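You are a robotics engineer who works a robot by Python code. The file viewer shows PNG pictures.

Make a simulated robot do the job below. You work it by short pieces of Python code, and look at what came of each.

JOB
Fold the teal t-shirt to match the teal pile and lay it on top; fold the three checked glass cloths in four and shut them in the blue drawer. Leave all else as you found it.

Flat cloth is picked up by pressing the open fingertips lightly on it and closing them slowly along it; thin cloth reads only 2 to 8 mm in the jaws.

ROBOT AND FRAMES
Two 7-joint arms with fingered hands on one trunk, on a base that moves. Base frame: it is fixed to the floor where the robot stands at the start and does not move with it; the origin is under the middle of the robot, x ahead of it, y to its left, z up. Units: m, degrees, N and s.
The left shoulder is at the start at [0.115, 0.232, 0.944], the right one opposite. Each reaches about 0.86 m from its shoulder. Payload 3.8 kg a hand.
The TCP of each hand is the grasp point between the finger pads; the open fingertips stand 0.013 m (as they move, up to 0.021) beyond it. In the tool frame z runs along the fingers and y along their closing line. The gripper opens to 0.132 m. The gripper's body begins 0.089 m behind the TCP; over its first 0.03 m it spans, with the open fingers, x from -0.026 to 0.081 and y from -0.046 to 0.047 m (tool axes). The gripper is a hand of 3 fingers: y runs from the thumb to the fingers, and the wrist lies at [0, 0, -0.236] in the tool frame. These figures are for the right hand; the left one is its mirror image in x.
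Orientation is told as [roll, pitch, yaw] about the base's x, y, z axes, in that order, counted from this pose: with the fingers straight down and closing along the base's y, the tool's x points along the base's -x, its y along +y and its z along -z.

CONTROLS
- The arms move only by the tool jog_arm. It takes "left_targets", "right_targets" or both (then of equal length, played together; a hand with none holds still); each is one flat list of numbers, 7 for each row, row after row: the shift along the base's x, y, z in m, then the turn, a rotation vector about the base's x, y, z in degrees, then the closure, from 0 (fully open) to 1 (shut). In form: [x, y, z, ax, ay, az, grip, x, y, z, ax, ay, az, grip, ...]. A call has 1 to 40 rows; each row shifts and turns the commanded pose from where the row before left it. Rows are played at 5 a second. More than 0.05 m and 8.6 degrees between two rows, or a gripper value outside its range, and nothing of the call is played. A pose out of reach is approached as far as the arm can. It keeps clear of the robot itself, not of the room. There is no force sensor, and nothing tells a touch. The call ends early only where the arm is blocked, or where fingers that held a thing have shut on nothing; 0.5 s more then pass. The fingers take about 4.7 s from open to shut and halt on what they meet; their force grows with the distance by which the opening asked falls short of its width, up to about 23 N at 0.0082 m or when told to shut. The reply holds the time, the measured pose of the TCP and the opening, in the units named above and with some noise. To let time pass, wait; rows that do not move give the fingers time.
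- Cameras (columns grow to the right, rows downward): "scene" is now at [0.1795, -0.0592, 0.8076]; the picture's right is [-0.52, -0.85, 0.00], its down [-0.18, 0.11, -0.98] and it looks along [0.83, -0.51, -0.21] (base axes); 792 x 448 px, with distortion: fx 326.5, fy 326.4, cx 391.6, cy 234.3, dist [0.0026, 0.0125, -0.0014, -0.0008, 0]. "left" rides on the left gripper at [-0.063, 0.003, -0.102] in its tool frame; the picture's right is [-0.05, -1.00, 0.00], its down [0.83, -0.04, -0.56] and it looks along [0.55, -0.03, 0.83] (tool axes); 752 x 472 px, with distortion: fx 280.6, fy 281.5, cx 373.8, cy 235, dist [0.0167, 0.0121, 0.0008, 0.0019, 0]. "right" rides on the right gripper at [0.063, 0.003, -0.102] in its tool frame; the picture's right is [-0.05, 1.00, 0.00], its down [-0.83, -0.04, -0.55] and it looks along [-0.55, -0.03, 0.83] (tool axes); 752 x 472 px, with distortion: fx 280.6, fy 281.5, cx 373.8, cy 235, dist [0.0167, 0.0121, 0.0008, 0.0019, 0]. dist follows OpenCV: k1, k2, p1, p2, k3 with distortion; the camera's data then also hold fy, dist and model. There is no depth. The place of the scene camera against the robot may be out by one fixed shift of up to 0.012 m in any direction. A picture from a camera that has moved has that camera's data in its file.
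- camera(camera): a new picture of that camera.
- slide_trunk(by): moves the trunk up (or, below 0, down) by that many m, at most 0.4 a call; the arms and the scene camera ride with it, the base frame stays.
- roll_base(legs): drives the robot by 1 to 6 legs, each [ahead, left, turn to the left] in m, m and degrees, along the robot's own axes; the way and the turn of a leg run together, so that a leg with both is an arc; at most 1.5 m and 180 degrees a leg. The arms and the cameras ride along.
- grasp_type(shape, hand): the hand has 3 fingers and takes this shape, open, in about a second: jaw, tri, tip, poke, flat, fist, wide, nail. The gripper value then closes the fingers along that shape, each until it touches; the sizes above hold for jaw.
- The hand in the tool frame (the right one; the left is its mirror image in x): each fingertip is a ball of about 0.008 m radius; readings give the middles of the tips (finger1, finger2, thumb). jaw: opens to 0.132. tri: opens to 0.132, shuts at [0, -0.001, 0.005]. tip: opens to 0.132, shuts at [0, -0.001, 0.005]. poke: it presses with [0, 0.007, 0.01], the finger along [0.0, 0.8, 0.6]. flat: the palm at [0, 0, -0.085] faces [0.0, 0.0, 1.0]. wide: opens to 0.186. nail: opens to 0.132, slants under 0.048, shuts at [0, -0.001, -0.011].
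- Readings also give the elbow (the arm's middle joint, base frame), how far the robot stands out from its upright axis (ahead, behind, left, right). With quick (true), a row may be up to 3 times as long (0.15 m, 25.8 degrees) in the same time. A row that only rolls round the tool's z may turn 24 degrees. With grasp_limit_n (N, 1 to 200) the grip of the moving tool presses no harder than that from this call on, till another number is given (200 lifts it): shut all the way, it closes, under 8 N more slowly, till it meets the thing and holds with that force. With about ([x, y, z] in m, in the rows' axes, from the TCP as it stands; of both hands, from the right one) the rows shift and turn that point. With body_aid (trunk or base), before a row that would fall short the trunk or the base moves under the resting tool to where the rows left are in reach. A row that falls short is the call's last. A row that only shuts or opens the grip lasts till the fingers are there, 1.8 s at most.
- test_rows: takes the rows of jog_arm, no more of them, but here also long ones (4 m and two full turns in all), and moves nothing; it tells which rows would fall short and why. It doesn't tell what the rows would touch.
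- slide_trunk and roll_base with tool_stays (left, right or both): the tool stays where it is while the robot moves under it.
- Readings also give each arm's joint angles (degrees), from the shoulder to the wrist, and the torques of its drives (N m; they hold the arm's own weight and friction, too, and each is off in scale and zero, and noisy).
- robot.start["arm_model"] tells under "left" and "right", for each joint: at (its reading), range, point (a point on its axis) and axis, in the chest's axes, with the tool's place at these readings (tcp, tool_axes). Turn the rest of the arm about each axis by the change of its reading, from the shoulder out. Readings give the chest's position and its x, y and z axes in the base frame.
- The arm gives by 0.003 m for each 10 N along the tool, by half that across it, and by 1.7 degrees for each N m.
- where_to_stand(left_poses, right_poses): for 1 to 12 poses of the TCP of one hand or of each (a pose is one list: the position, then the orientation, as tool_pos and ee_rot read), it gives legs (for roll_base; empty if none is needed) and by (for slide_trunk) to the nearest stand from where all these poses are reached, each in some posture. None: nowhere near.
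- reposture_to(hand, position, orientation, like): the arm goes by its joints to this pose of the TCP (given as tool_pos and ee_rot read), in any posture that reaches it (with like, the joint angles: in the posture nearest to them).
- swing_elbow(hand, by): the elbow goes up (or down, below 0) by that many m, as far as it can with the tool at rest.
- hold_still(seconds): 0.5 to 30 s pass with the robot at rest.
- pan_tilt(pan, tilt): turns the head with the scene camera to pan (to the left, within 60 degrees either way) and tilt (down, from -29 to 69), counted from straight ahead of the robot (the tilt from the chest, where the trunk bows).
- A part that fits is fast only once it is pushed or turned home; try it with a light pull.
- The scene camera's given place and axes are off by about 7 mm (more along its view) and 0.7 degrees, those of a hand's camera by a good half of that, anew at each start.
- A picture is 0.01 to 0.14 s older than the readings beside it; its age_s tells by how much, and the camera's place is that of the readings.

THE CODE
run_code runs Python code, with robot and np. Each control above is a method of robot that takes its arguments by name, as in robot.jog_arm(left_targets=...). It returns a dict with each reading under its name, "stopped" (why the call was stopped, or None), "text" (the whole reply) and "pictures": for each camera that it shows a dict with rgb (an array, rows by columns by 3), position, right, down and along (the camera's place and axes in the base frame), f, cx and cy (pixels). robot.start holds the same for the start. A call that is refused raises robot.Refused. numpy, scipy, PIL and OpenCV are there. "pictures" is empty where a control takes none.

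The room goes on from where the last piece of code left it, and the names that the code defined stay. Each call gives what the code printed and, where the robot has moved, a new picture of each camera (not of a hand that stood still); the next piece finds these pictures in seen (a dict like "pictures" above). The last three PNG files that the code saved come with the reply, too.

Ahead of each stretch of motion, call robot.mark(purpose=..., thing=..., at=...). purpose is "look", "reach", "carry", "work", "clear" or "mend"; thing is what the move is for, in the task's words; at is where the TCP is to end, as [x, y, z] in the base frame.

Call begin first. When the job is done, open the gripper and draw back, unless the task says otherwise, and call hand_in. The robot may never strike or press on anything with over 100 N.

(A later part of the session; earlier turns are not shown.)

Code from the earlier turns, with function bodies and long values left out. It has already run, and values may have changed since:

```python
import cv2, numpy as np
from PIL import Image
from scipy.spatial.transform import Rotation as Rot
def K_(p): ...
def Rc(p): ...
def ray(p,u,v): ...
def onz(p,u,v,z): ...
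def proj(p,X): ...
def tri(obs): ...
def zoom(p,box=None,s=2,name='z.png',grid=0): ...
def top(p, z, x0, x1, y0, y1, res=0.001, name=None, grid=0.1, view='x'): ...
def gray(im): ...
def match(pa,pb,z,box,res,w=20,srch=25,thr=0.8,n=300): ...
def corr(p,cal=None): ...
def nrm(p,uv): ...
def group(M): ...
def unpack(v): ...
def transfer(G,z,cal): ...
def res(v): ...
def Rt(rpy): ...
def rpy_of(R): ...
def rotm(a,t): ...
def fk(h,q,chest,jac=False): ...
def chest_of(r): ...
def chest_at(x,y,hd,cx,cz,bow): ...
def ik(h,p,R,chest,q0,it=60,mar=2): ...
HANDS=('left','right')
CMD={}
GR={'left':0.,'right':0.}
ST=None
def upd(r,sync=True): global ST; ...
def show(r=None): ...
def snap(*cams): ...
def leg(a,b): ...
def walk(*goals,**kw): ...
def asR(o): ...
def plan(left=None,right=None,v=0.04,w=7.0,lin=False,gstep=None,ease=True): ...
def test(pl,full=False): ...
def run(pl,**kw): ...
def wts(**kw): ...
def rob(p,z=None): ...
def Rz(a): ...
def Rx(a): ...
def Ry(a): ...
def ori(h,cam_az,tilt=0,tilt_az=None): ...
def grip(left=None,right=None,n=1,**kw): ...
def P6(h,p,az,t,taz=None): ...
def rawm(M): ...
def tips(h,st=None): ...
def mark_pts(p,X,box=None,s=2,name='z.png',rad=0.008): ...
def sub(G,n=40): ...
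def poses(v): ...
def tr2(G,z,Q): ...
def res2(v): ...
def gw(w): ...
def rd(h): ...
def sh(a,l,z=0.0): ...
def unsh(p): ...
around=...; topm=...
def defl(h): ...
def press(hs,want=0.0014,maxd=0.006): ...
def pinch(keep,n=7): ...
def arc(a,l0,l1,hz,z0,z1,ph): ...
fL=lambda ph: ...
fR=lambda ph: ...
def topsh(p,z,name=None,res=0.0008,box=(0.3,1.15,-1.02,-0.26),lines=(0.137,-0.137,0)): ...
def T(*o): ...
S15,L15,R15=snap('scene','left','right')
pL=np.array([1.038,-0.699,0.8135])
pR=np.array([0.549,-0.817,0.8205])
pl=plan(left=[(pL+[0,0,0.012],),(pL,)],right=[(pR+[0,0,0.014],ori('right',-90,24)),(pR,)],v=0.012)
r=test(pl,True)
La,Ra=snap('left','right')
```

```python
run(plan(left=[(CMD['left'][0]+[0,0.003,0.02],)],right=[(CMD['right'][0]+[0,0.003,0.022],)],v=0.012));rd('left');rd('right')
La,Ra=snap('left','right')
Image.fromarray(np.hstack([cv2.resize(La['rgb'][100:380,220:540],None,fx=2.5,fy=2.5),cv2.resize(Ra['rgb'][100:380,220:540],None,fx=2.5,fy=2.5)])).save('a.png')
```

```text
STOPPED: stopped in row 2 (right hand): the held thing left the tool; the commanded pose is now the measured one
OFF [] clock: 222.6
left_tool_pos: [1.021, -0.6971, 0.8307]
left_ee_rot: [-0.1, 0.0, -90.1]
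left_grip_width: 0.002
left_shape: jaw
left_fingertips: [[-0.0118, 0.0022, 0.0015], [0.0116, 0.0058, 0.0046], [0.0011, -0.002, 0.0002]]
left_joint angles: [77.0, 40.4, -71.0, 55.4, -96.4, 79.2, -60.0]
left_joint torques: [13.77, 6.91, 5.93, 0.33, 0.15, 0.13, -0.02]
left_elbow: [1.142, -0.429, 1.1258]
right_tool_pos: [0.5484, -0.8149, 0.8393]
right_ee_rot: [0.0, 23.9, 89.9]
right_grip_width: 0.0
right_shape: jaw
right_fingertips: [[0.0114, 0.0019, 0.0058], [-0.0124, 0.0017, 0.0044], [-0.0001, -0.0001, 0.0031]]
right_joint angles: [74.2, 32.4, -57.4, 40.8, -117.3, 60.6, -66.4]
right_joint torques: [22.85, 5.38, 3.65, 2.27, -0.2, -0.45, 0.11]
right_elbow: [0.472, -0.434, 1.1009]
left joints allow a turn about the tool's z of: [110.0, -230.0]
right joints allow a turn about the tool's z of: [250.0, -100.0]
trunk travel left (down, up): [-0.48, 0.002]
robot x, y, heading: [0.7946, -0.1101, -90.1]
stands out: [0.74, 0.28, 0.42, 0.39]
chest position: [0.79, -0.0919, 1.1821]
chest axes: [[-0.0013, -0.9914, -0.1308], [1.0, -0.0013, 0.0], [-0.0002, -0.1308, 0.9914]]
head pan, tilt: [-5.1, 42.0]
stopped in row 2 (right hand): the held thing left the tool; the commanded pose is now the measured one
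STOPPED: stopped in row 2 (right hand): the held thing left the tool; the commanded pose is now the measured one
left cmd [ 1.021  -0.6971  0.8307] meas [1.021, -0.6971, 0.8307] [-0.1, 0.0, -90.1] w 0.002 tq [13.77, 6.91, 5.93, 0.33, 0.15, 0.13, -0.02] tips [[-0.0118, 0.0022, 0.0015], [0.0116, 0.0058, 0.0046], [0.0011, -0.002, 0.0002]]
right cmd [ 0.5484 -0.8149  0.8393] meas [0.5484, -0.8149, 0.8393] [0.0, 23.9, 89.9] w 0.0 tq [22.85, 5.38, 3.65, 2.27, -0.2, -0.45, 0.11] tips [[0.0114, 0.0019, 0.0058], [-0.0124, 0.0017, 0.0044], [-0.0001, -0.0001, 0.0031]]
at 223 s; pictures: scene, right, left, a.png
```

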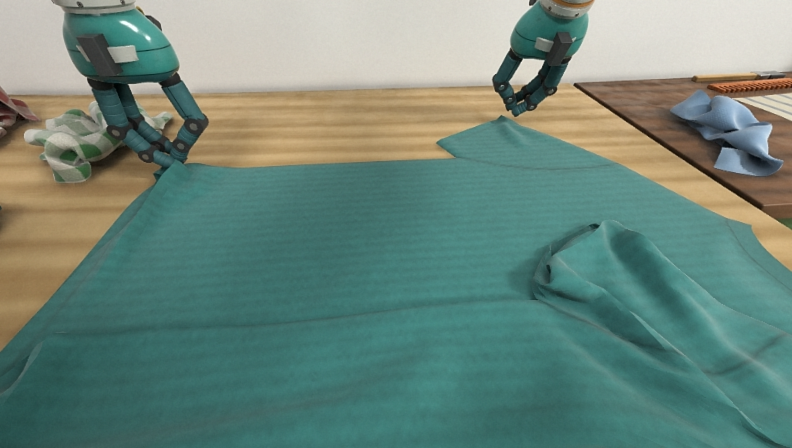

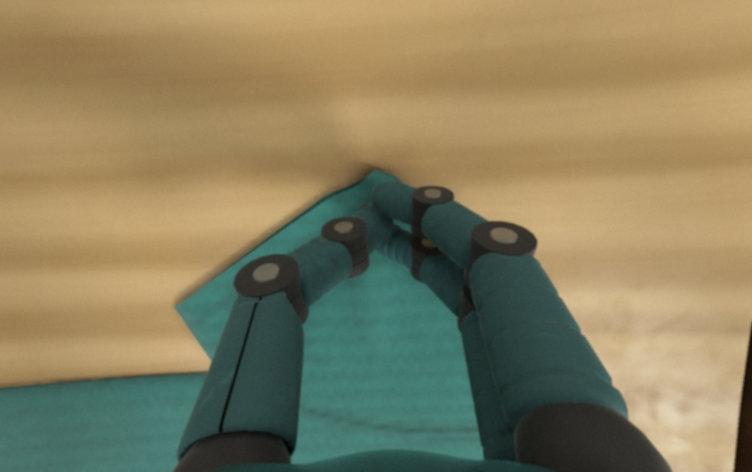

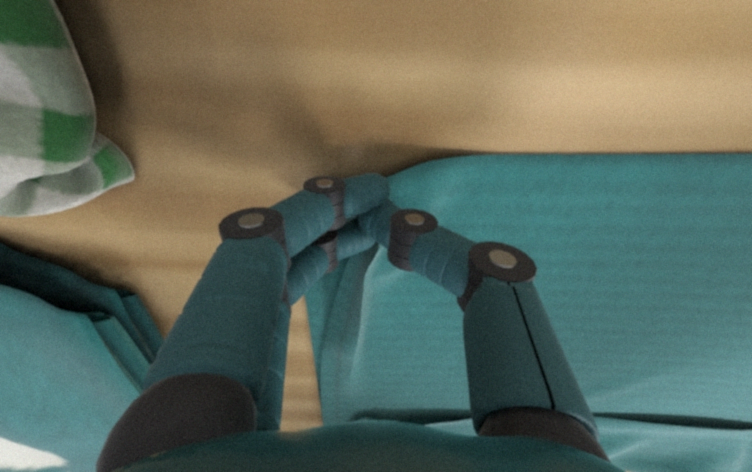

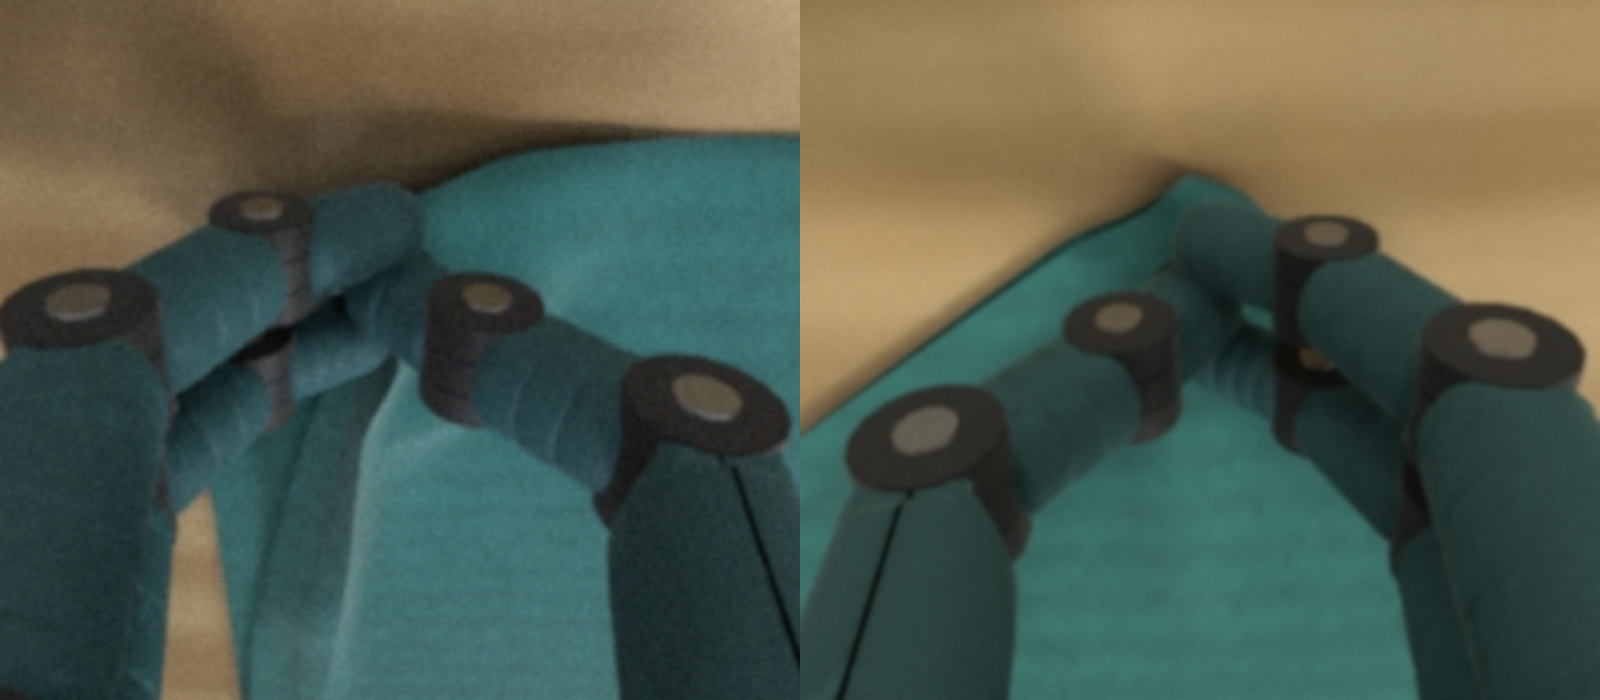

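```python
robot.mark(purpose="mend",thing="the far sleeve of the teal t-shirt, after a missed pinch",at=[0.545,-0.797,0.818])
def level(h,R,w,cap=11):
    """turn R about the level axis across the closing line so that the thumb and the lower finger stand equally low"""
    y=R[:,1].copy();y[2]=0;y/=np.linalg.norm(y);ax=np.cross(y,[0,0,1.]);s=w/2+0.0085
    best=None
    for a in np.arange(-cap,cap+.01,0.1):
        Q_=Rot.from_rotvec(np.radians(a)*ax).as_matrix()@R
        zf=min((Q_@[sx*0.012,s,0.005])[2] for sx in(-1,1));zt=(Q_@[0,-s,0.004])[2]
        if best is None or abs(zf-zt)<best[0]: best=(abs(zf-zt),Q_,min(zf,zt))
    return best[1],-(best[2]-0.008)
Rb=ori('right',-90,21);w0=0.048
R1_,h1=level('right',Rb,w0);print(rpy_of(R1_),h1)
pR=np.array([0.545,-0.795,0.8015+h1])
pl=plan(right=[(CMD['right'][0]+[0,0.005,0.004],None,gw(0.03)),(pR+[0,0,0.018],R1_,gw(w0))],v=0.01,gstep=0.045);r=test(pl,True);run(pl)
Ra=snap('right');topm(Ra,0.804,around(pR),0.0003,tips('right'),'a.png');print(tips('right'))
```

```text
[ 4.9257 20.9292 91.7633] 0.014332964445544204
10 rows; every row is in reach
right fingertips at the last pose, as now bent (base frame): [[0.541, -0.808, 0.834], [0.54, -0.786, 0.825], [0.549, -0.796, 0.83]]
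[[ 0.5136 -0.8077  0.8346]
 [ 0.5127 -0.7854  0.8268]
 [ 0.5769 -0.7955  0.8268]]
at 226 s; pictures: scene, right, a.png
```

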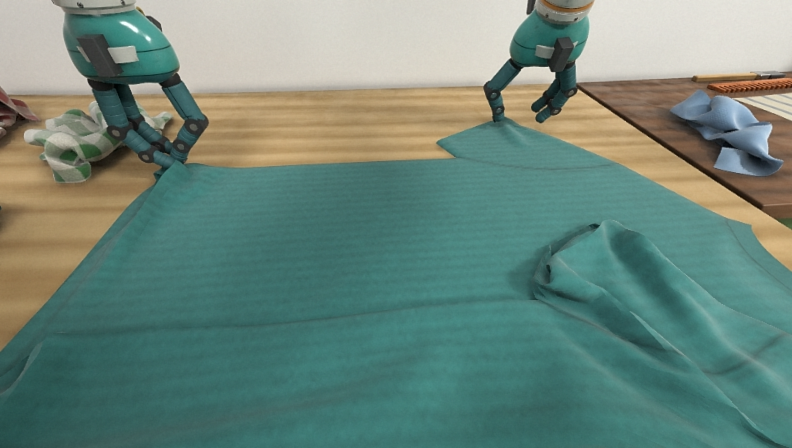

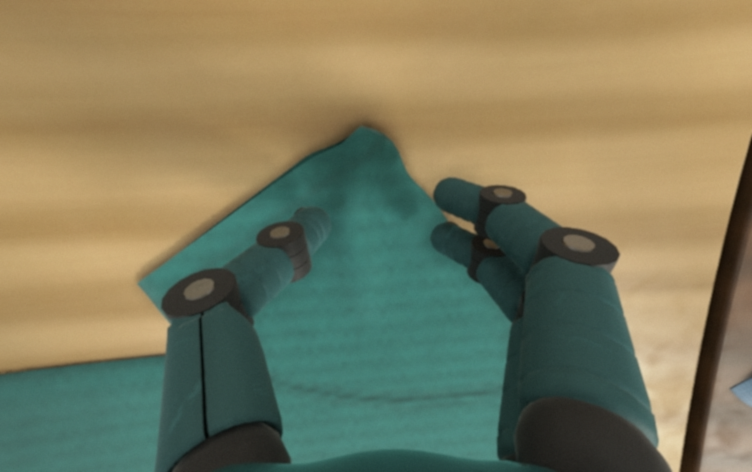

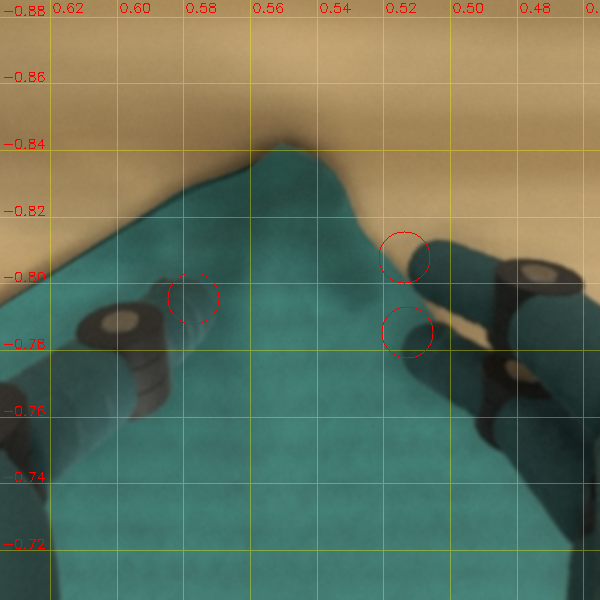

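```python
def pinch_tilt(h,Rb,w0,keep=None,n=10):
    p0=CMD[h][0].copy();_,hh0=level(h,Rb,w0);y=Rb[:,1].copy();y[2]=0;y/=np.linalg.norm(y)
    rows=[];p,R=CMD[h]
    for w in list(np.linspace(w0,0,n+1)[1:])+[0,0]:
        we=max(w,0.006);Rn,hh=level(h,Rb,we,9)
        pn=p0+[0,0,hh-hh0]+{'thumb':-1,'fingers':1,None:0}[keep]*(w0-we)/2*y
        rows.append(np.r_[pn-p,np.degrees(Rot.from_matrix(Rn@R.T).as_rotvec()),gw(w)]);p,R=pn,Rn
    CMD[h]=(p,R);GR[h]=1.0
    upd(robot.jog_arm(**{h+'_targets':[float(x) for x in np.ravel(rows)]}),sync=False)
    if ST['stopped']: upd(ST)
    rd(h)
pR=np.array([0.549,-0.80,0.8005+h1])
run(plan(right=[(pR,)],v=0.01));press(['right'],want=0.0024)
pinch_tilt('right',Rb,w0)
run(plan(right=[(CMD['right'][0]+[0,0.006,0.03],)],v=0.012));rd('right')
Ra=snap('right');zoom(Ra,(220,100,560,360),3,'a.png')
```

```text
defl {'right': (np.float64(0.8148), np.float64(0.0017))}
defl {'right': (np.float64(0.8135), np.float64(0.0029))}
right cmd [ 0.549  -0.8     0.8142] meas [0.5487, -0.7998, 0.8151] [9.7, 20.6, 93.5] w 0.0081 tq [20.48, 4.63, 3.05, 1.83, -0.13, -0.32, 0.13] tips [[0.0122, 0.0079, 0.0043], [-0.0125, 0.0094, 0.0035], [0.0, -0.0075, 0.0025]]
right cmd [ 0.549  -0.794   0.8442] meas [0.5495, -0.7939, 0.8441] [9.6, 20.7, 93.4] w 0.0062 tq [22.4, 5.07, 3.91, 1.47, -0.31, -0.24, 0.08] tips [[0.0122, 0.0079, 0.0043], [-0.0117, 0.009, 0.004], [0.0002, -0.0087, 0.0019]]
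at 231 s; pictures: scene, right, a.png
```

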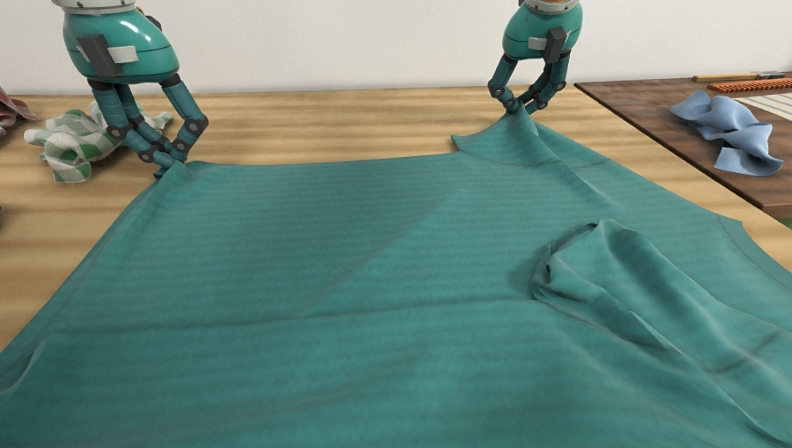

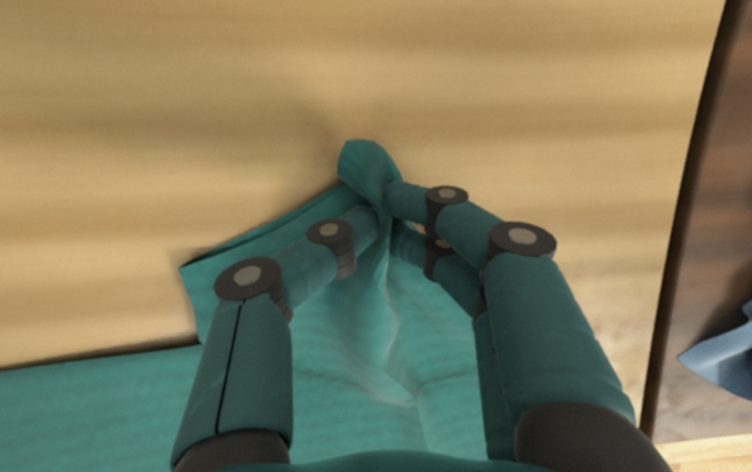

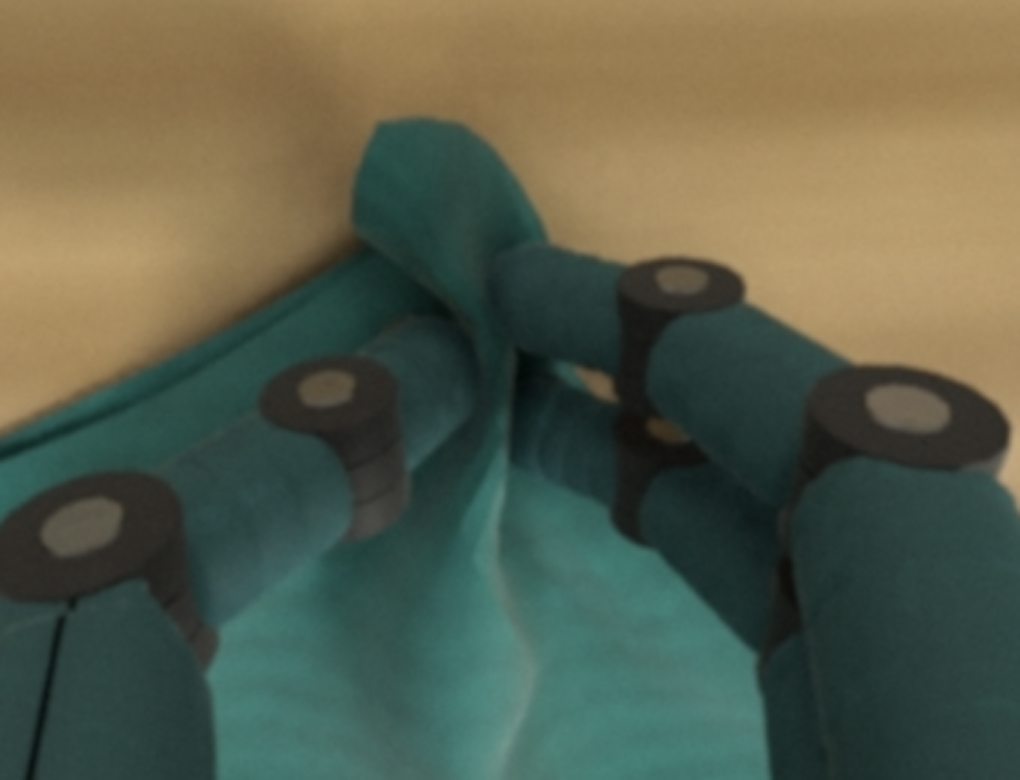

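```python
def arcy(x,y0,y1,hz,z0,z1,ph):
    ph=np.radians(ph);s=(1-np.cos(ph))/2
    return np.array([x,y0+(y1-y0)*s,z0+(z1-z0)*s+hz*np.sin(ph)])
fL=lambda ph:(arcy(1.024,-0.70,-0.57,0.052,0.816,0.826,ph),ori('left',-90,35*ph/180))
fR=lambda ph:(arcy(0.547,-0.80,-0.46,0.142,0.818,0.835,ph),ori('right',-90,21+4*ph/180))
robot.mark(purpose="work",thing="the far side of the teal t-shirt, folded in",at=[float(x) for x in fR(180)[0]])
ph=list(range(30,166,15))
pl=plan(left=[fL(p) for p in ph],right=[fR(p) for p in ph],v=0.022);r=test(pl,True)
if 'every row' in r['text']:
    run(pl);rd('left');rd('right')
    upd(robot.pan_tilt(pan=-5,tilt=50))
    Sa,La,Ra=snap('scene','left','right');topsh(Sa,0.81,'c.png',0.0007,(0.3,1.15,-0.9,-0.26),lines=(0.12,-0.15))
    Image.fromarray(np.hstack([topsh(La,0.81,None,0.0008,(0.7,1.15,-0.8,-0.3),lines=(0.12,-0.15)),topsh(Ra,0.81,None,0.0008,(0.3,0.85,-0.8,-0.3),lines=(0.12,-0.15))])).save('b.png')
```

```text
21 rows; every row is in reach
left fingertips at the last pose, as now bent (base frame): [[1.026, -0.583, 0.844], [1.03, -0.564, 0.829], [1.022, -0.572, 0.839]]
right fingertips at the last pose, as now bent (base frame): [[0.539, -0.479, 0.873], [0.538, -0.457, 0.863], [0.556, -0.467, 0.869]]
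left cmd [ 1.024  -0.5722  0.8393] meas [1.0235, -0.571, 0.8395] [-0.1, -32.2, -89.9] w 0.0004 tq [7.96, 7.59, 6.68, 1.11, -0.42, 0.07, -0.01] tips [[-0.0117, 0.0021, 0.003], [0.0116, 0.0058, 0.0046], [0.0008, -0.001, 0.0006]]
right cmd [ 0.547  -0.4658  0.8715] meas [0.5476, -0.4659, 0.871] [0.0, 24.7, 90.1] w 0.0049 tq [10.26, 7.02, 4.44, 3.09, -0.42, 0.07, 0.15] tips [[0.0122, 0.0079, 0.0043], [-0.0116, 0.0083, 0.0046], [-0.0001, -0.0089, 0.0029]]
at 238 s; pictures: scene, right, left, c.png, b.png
```

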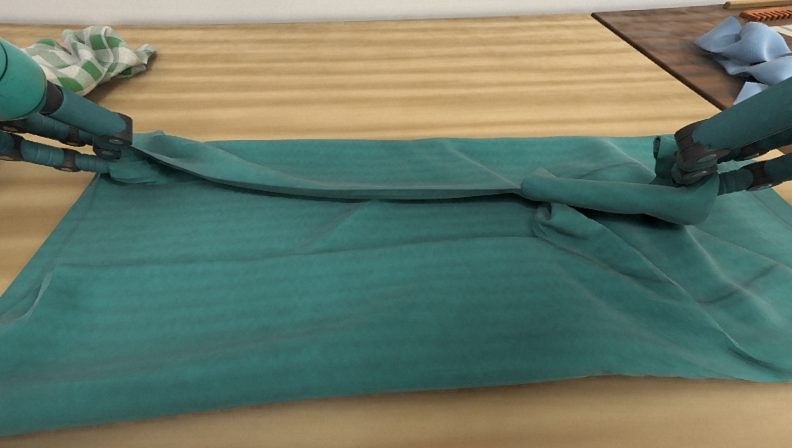

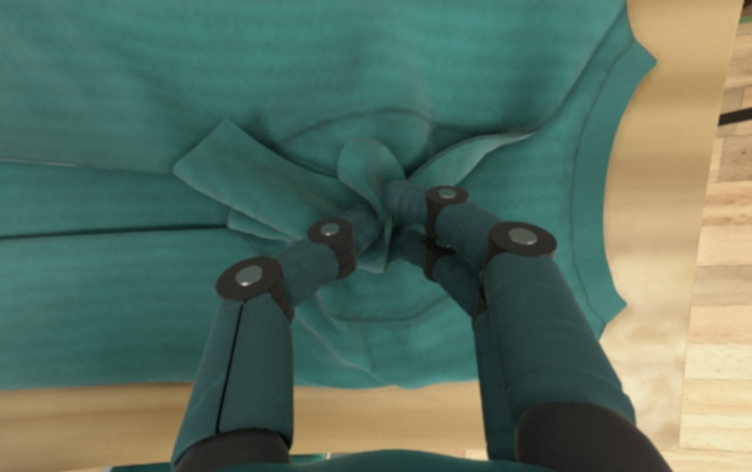

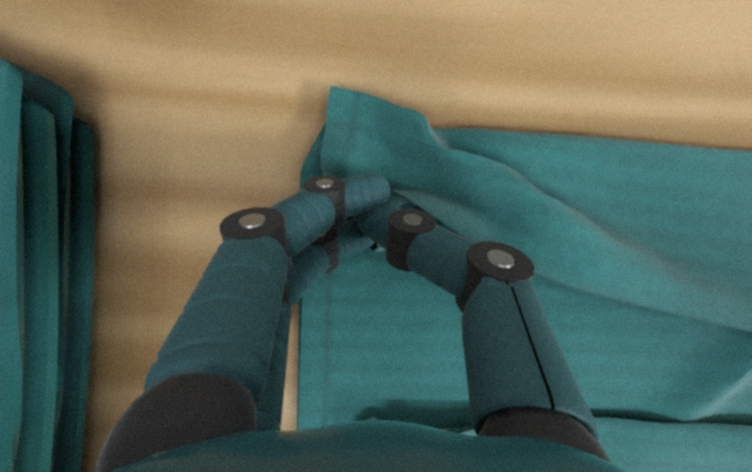

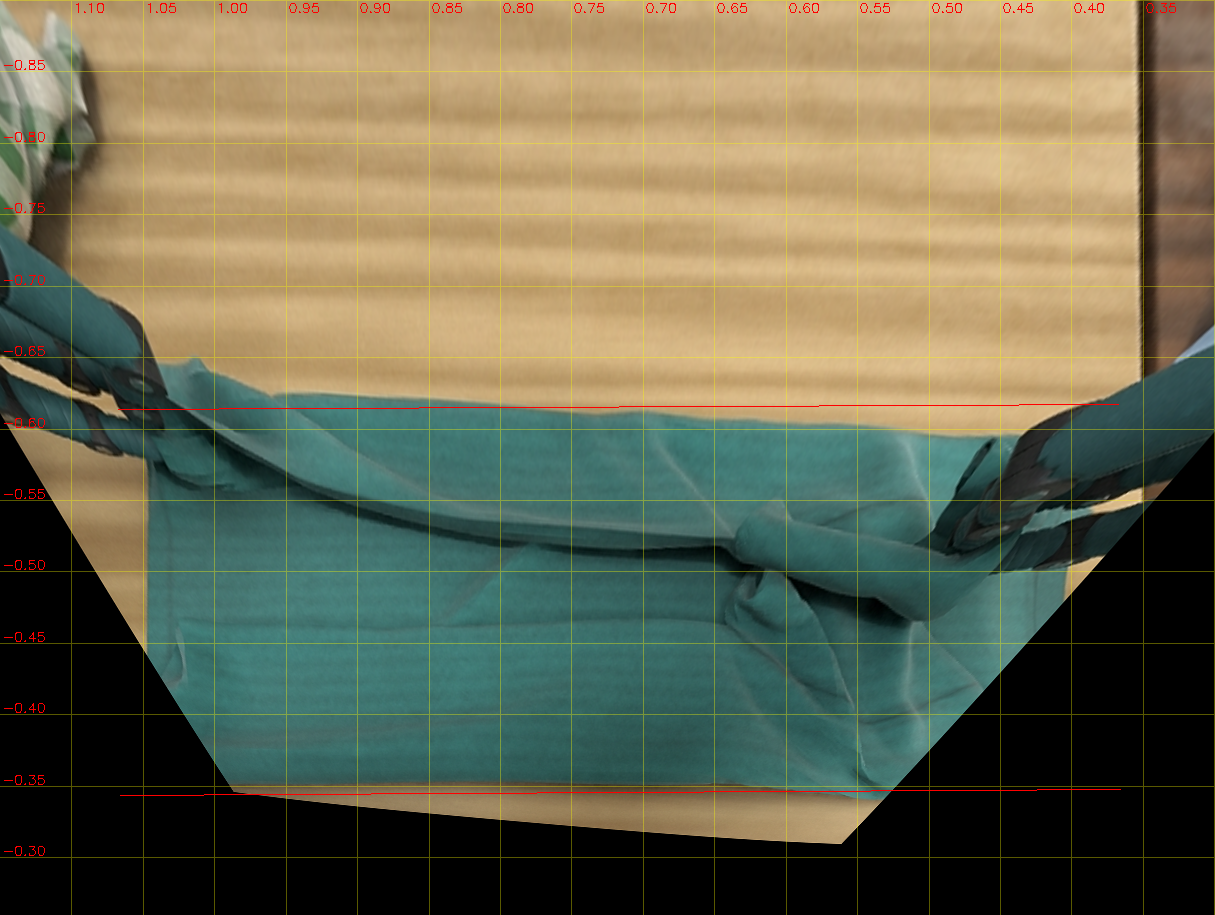

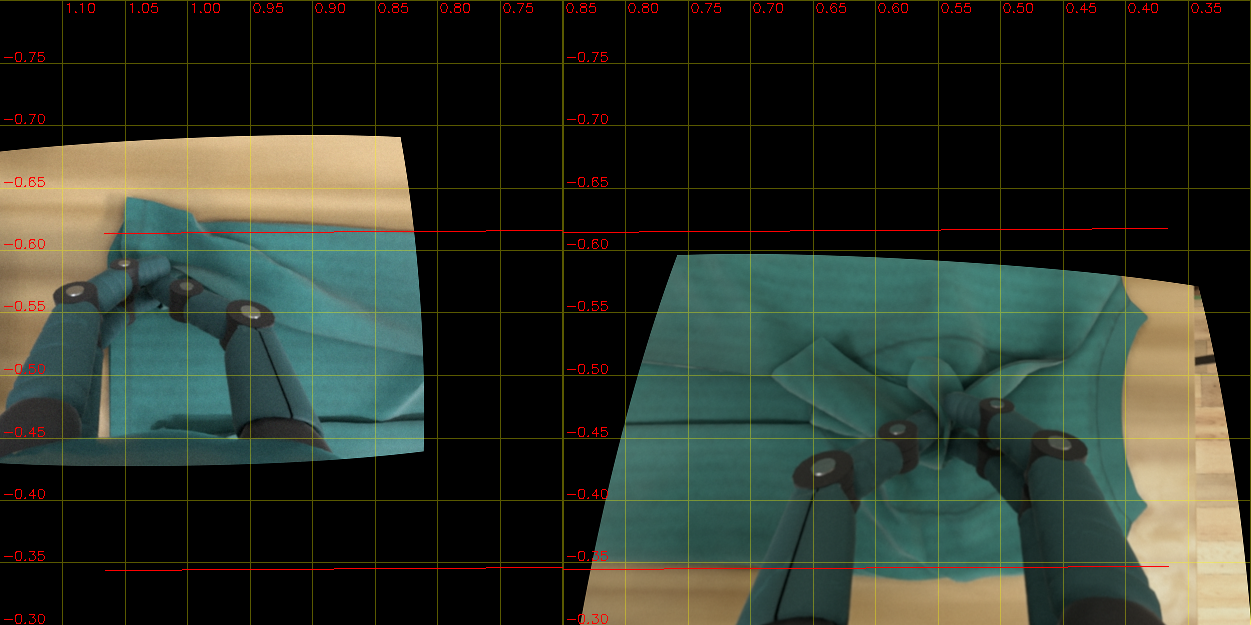

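```python
pl=plan(left=[([1.028,-0.575,0.845],),([1.03,-0.585,0.85],),([1.032,-0.565,0.84],ori('left',-90,38)),([1.034,-0.552,0.826],ori('left',-90,42))],
        right=[([0.545,-0.53,0.925],ori('right',-90,20)),([0.54,-0.615,0.94],ori('right',-90,25)),([0.54,-0.545,0.905],ori('right',-90,32)),([0.54,-0.498,0.842],ori('right',-90,40))],v=0.022);r=test(pl,True)
if 'every row' in r['text']:
    run(pl);rd('left');rd('right')
    Sa,La,Ra=snap('scene','left','right');topsh(Sa,0.81,'c.png',0.0007,(0.3,1.15,-0.9,-0.26),lines=(0.12,-0.15))
    Image.fromarray(np.hstack([topsh(La,0.81,None,0.0008,(0.7,1.15,-0.8,-0.3),lines=(0.12,-0.15)),topsh(Ra,0.81,None,0.0008,(0.3,0.85,-0.8,-0.3),lines=(0.12,-0.15))])).save('b.png')
```

```text
16 rows; every row is in reach
left fingertips at the last pose, as now bent (base frame): [[1.036, -0.563, 0.831], [1.041, -0.546, 0.815], [1.034, -0.553, 0.825]]
right fingertips at the last pose, as now bent (base frame): [[0.531, -0.51, 0.847], [0.531, -0.492, 0.831], [0.548, -0.5, 0.84]]
left cmd [ 1.034 -0.552  0.826] meas [1.0346, -0.554, 0.8266] [0.3, -41.7, -90.4] w 0.0003 tq [6.88, 8.21, 5.68, 2.1, -0.49, 0.0, 0.03] tips [[-0.0117, 0.0021, 0.003], [0.0116, 0.0058, 0.0046], [0.0005, -0.0005, -0.0006]]
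right cmd [ 0.54  -0.498  0.842] meas [0.5392, -0.4992, 0.8433] [-0.1, 40.1, 89.9] w 0.0049 tq [8.76, 7.57, 4.27, 3.88, -0.67, -0.28, 0.16] tips [[0.0122, 0.0079, 0.0043], [-0.0116, 0.0083, 0.0046], [-0.0001, -0.0089, 0.0029]]
at 242 s; pictures: scene, right, left, c.png, b.png
```

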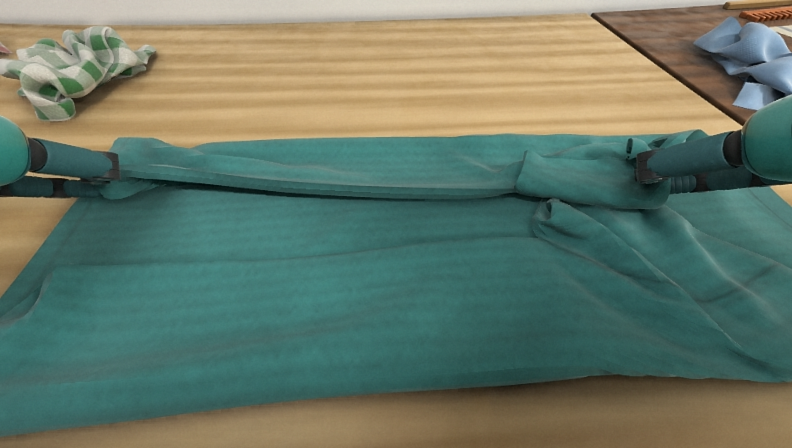

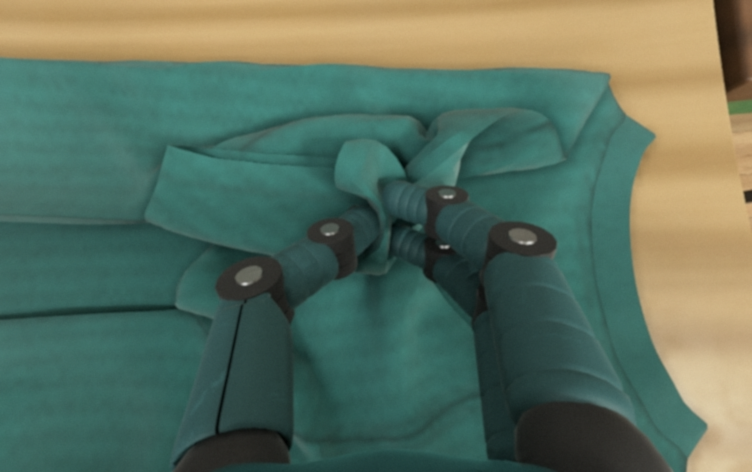

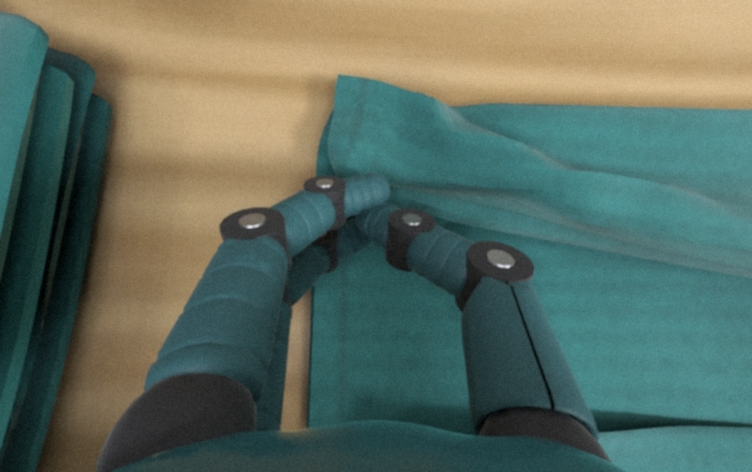

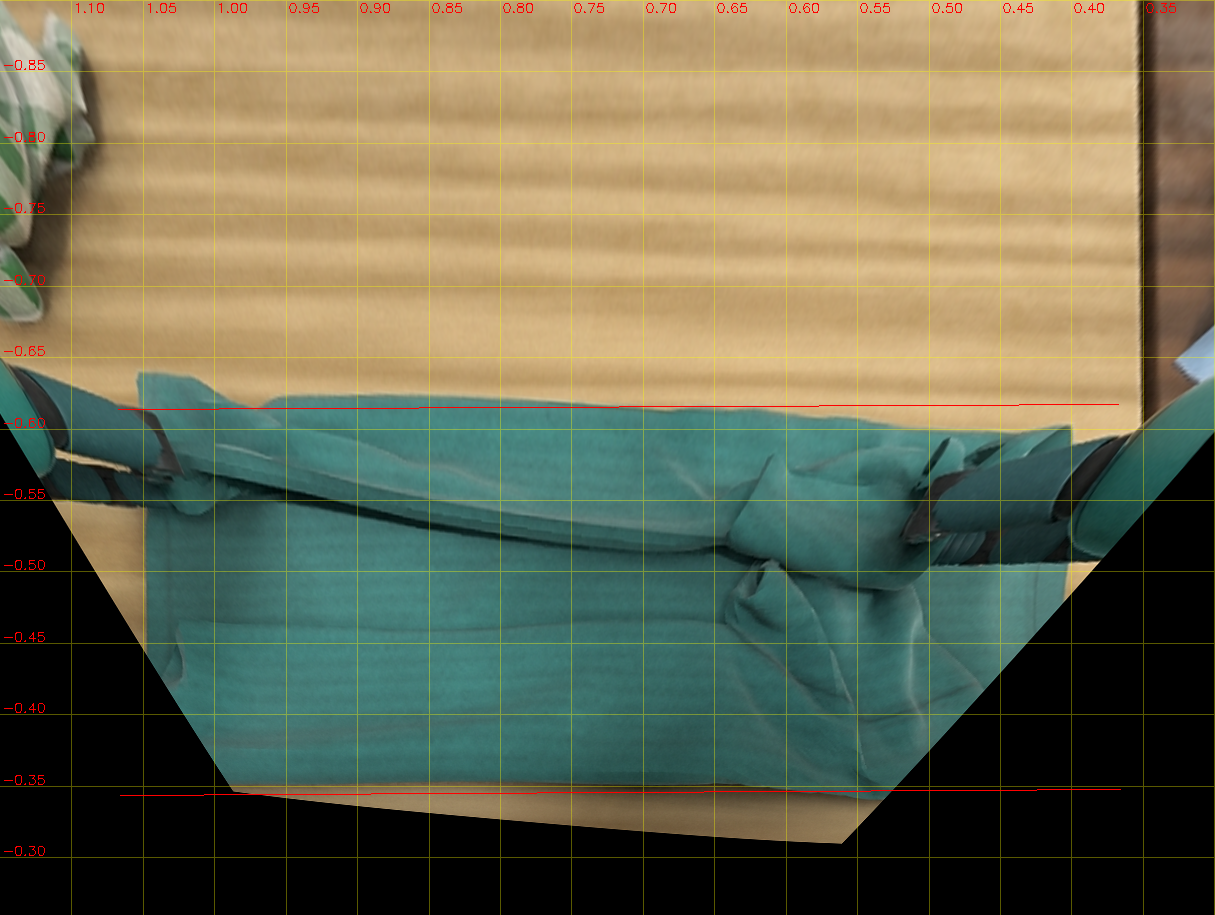

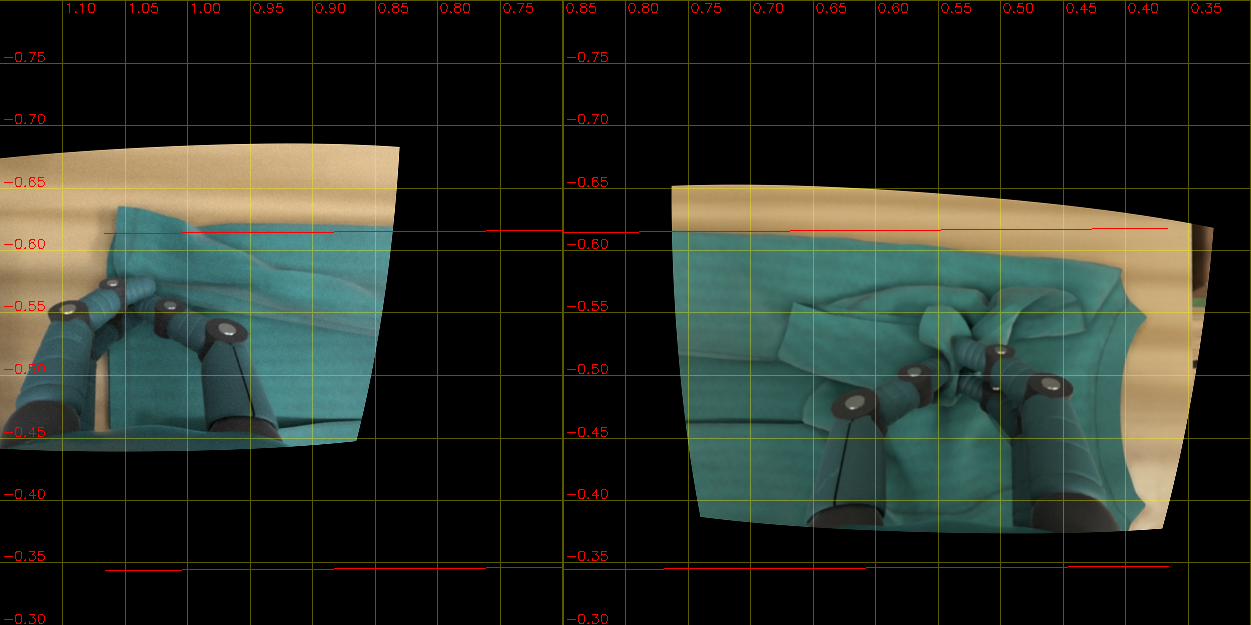

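```python
pl=plan(right=[([0.543,-0.478,0.868],ori('right',-90,34)),([0.546,-0.448,0.848],ori('right',-90,30))],v=0.014);r=test(pl,True);run(pl)
robot.mark(purpose="clear",thing="the far flap of the teal t-shirt",at=[0.53,-0.53,0.97])
grip(left=gw(0.035),right=gw(0.05))
pl=plan(left=[([1.034,-0.548,0.87],ori('left',-90,30)),([1.03,-0.61,0.93],ori('left',-90,15),gw(0.02))],right=[([0.546,-0.445,0.90],ori('right',-90,22)),([0.54,-0.53,0.97],ori('right',-90,20),gw(0.04))],v=[0.025,0.035]);r=test(pl,True);run(pl)
upd(robot.pan_tilt(pan=-25,tilt=50))
S16,L16,R16=snap('scene','left','right')
Image.fromarray(np.hstack([topsh(L16,0.812,None,0.0006,(0.8,1.15,-0.72,-0.3),lines=(0.12,-0.15)),topsh(R16,0.812,None,0.0006,(0.3,0.85,-0.72,-0.3),lines=(0.12,-0.15))])).save('b.png')
zoom(S16,(280,80,760,400),3,'a.png',20)
```

```text
6 rows; every row is in reach
right fingertips at the last pose, as now bent (base frame): [[0.537, -0.461, 0.852], [0.536, -0.441, 0.84], [0.554, -0.45, 0.847]]
7 rows; right hand would fall short: row 2, 3 (row 2: joint 4, 5 at its end (1 is at the shoulder); short by 0.023 m and 3.0 degrees; another posture of the arm reaches the last pose; with body_aid the robot looks for a place from which the rows are in reach)
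left fingertips at the last pose, as now bent (base frame): [[1.056, -0.624, 0.929], [1.057, -0.601, 0.923], [1.004, -0.613, 0.926]]
right fingertips at the last pose, as now bent (base frame): [[0.506, -0.544, 0.971], [0.506, -0.521, 0.963], [0.573, -0.532, 0.968]]
OFF ['left', 'right'] clock: 245.4
left_tool_pos: [1.0346, -0.5495, 0.8547]
left_ee_rot: [0.5, -34.2, -90.4]
left_grip_width: 0.0365
left_shape: jaw
left_fingertips: [[-0.012, 0.0252, 0.0046], [0.012, 0.0251, 0.0045], [0.0003, -0.0272, 0.0043]]
left_joint angles: [43.1, 67.5, -54.8, 129.3, -147.5, 74.3, -16.3]
left_joint torques: [7.49, 7.48, 6.57, 1.4, -0.4, -0.06, -0.07]
left_elbow: [1.2979, -0.2809, 1.0862]
right_tool_pos: [0.5448, -0.449, 0.8596]
right_ee_rot: [-0.1, 28.1, 90.0]
right_grip_width: 0.0501
right_shape: jaw
right_fingertips: [[0.0118, 0.0341, 0.0056], [-0.0125, 0.0331, 0.0052], [-0.0002, -0.0335, 0.004]]
right_joint angles: [6.2, 24.2, -8.8, 143.7, -163.8, 109.0, -62.9]
right_joint torques: [6.79, 3.76, 1.87, 5.54, -0.37, -0.41, 0.13]
right_elbow: [0.4201, -0.1389, 0.8832]
right hand out of reach, approached as far as the arm can: row 2 (row 2: joint 4, 5 at its end (1 is at the shoulder); short by 0.023 m and 3.0 degrees)
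left joints allow a turn about the tool's z of: [220.0, -230.0]
right joints allow a turn about the tool's z of: [230.0, -130.0]
trunk travel left (down, up): [-0.48, 0.002]
robot x, y, heading: [0.7945, -0.1101, -90.1]
stands out: [0.47, 0.28, 0.57, 0.44]
chest position: [0.7896, -0.0916, 1.1823]
chest axes: [[-0.0012, -0.9917, -0.1284], [1.0, -0.0013, 0.0003], [-0.0004, -0.1284, 0.9917]]
head pan, tilt: [-5.1, 50.1]
at 247 s; pictures: scene, right, left, b.png, a.png
```

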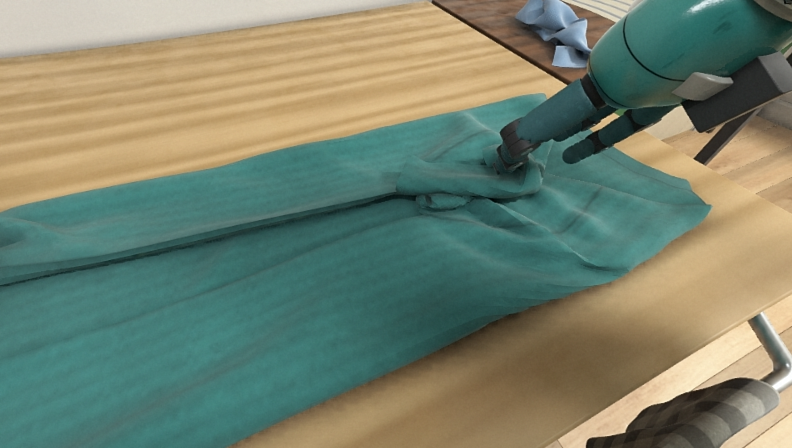

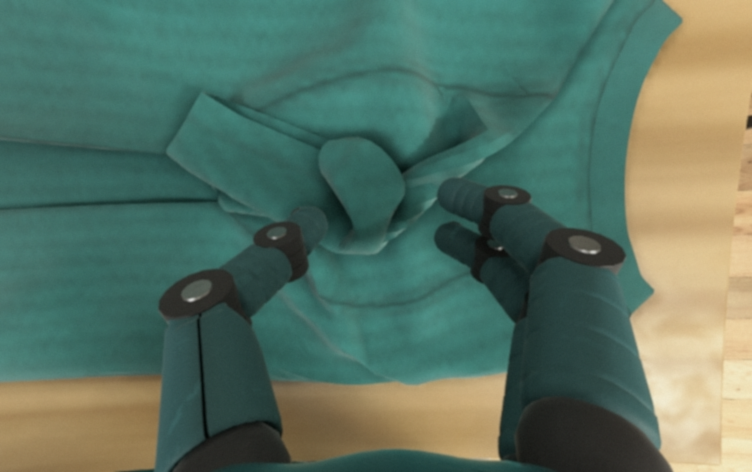

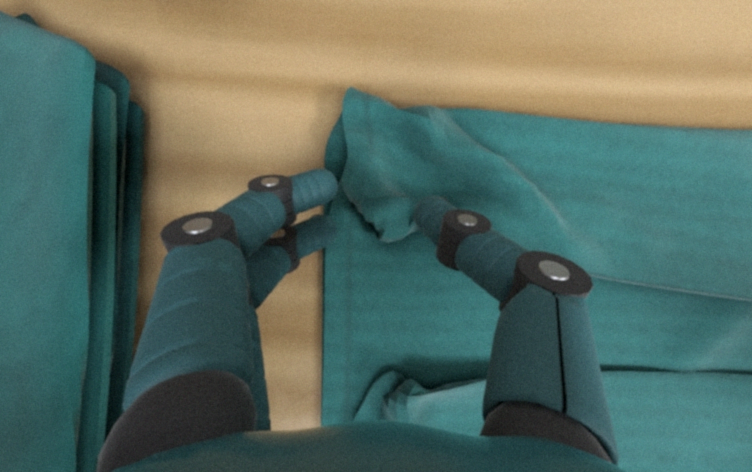

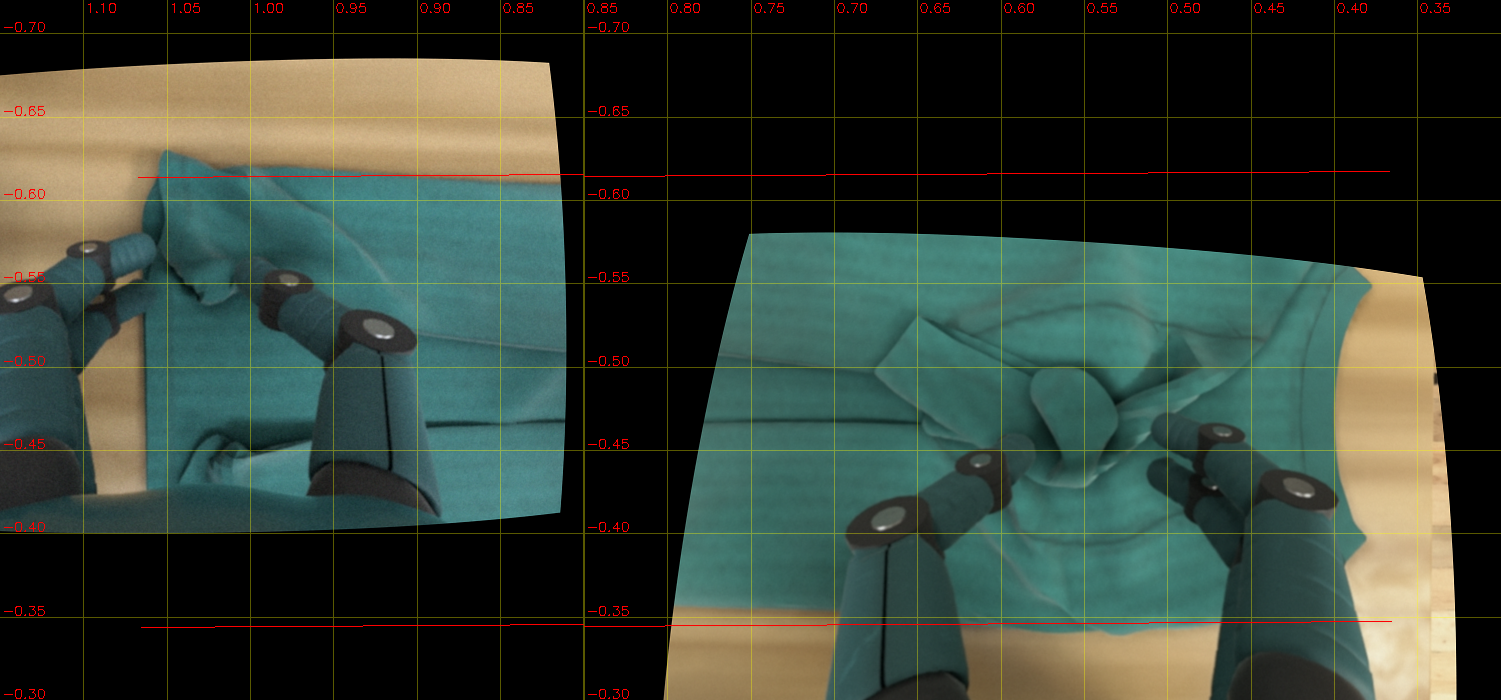

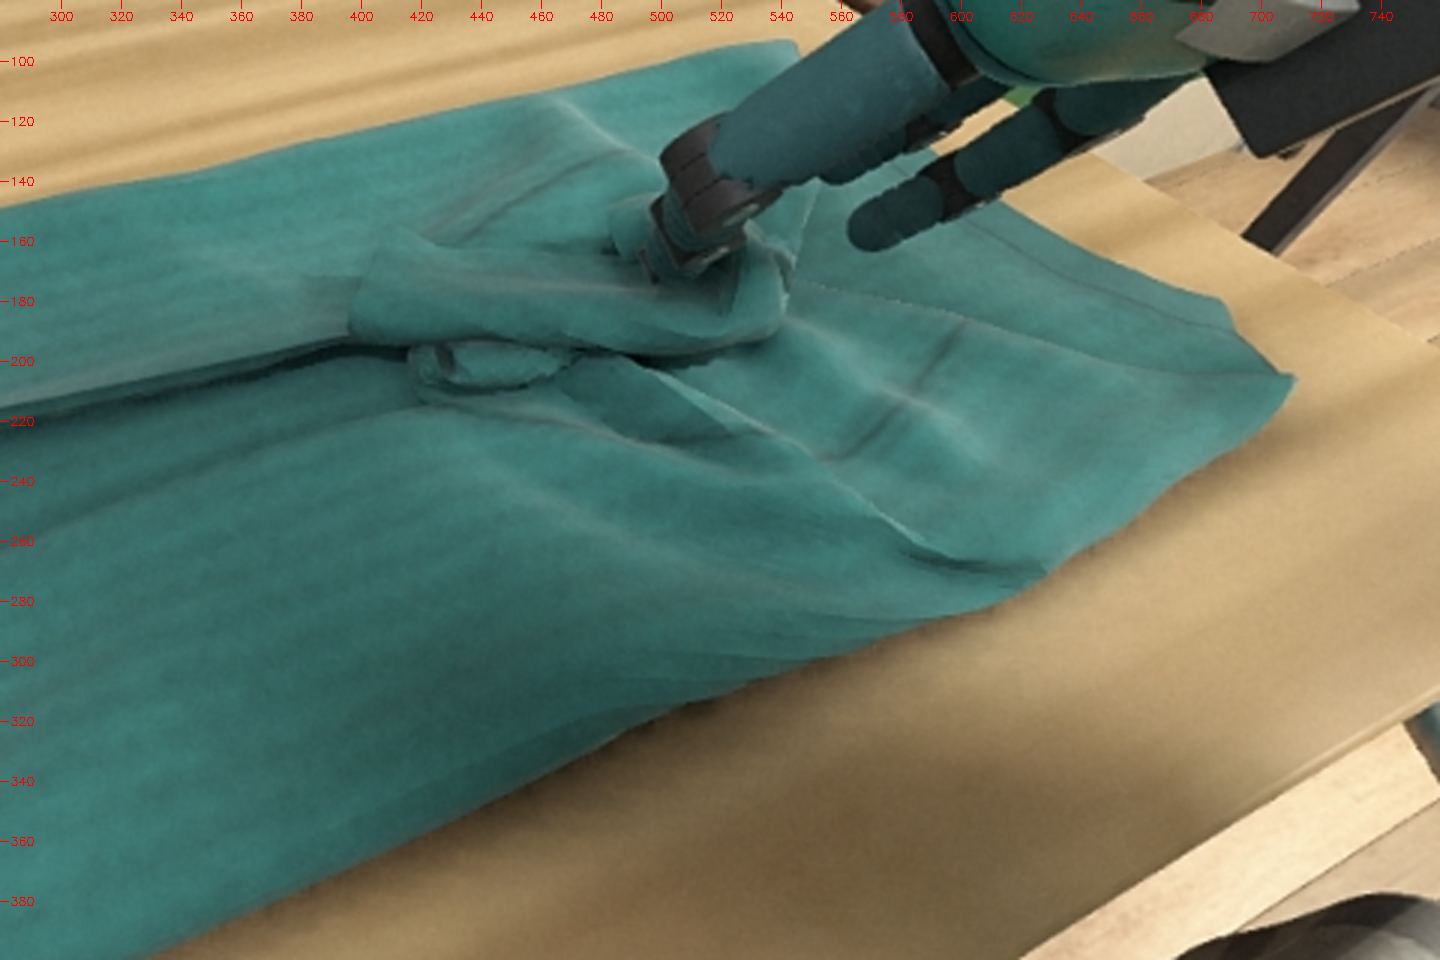

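```python
robot.mark(purpose="mend",thing="the turned-back sleeve tip and hem corner of the far flap",at=[0.555,-0.54,0.89])
upd(robot.swing_elbow(hand='right',by=0.22));show()
def go(full=False,**kw):
    pl=plan(**kw);r=test(pl,full)
    if 'every row' not in r['text']: print('NOT RUN:',r['text']);return False
    return run(pl)
go(left=[([1.034,-0.58,0.885],ori('left',-90,20)),([1.04,-0.655,0.875],ori('left',-90,8),0.9)],right=[([0.548,-0.475,0.895],ori('right',-90,16)),([0.555,-0.545,0.895],ori('right',-90,4),0.85)],v=0.022);show()
Sa,La,Ra=snap('scene','left','right');zoom(Sa,(340,90,620,260),5,'a.png',10)
```

```text
left [1.035, -0.5499, 0.855] [0.4, -34.2, -90.3] w 0.0365 q [43.2, 67.7, -54.6, 129.6, -147.5, 74.4, -16.2] elb [1.2978, -0.282, 1.0859]
right [0.5455, -0.4489, 0.8606] [-0.1, 28.2, 90.0] w 0.0501 q [6.8, 26.4, -9.7, 144.0, -162.6, 108.6, -60.5] elb [0.4101, -0.143, 0.8871]
t 247.4 base [0.7946, -0.1101, -90.1] out [0.47, 0.28, 0.57, 0.45] chest [0.7899, -0.0924, 1.1817] bow 7.6 trunk [-0.48, 0.002]
left [1.0397, -0.6542, 0.8751] [0.0, -7.7, -90.0] w 0.0133 q [66.0, 53.0, -54.8, 85.0, -109.0, 84.9, -47.5] elb [1.219, -0.3831, 1.1129]
right [0.5546, -0.5445, 0.8947] [0.0, 3.9, 89.7] w 0.0211 q [46.8, 48.0, -29.3, 109.8, -117.8, 109.2, -39.1] elb [0.351, -0.3338, 1.0331]
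t 249.3 base [0.7946, -0.1101, -90.1] out [0.62, 0.28, 0.5, 0.52] chest [0.7899, -0.0917, 1.1822] bow 7.5 trunk [-0.48, 0.002]
at 249 s; pictures: scene, right, left, a.png
```

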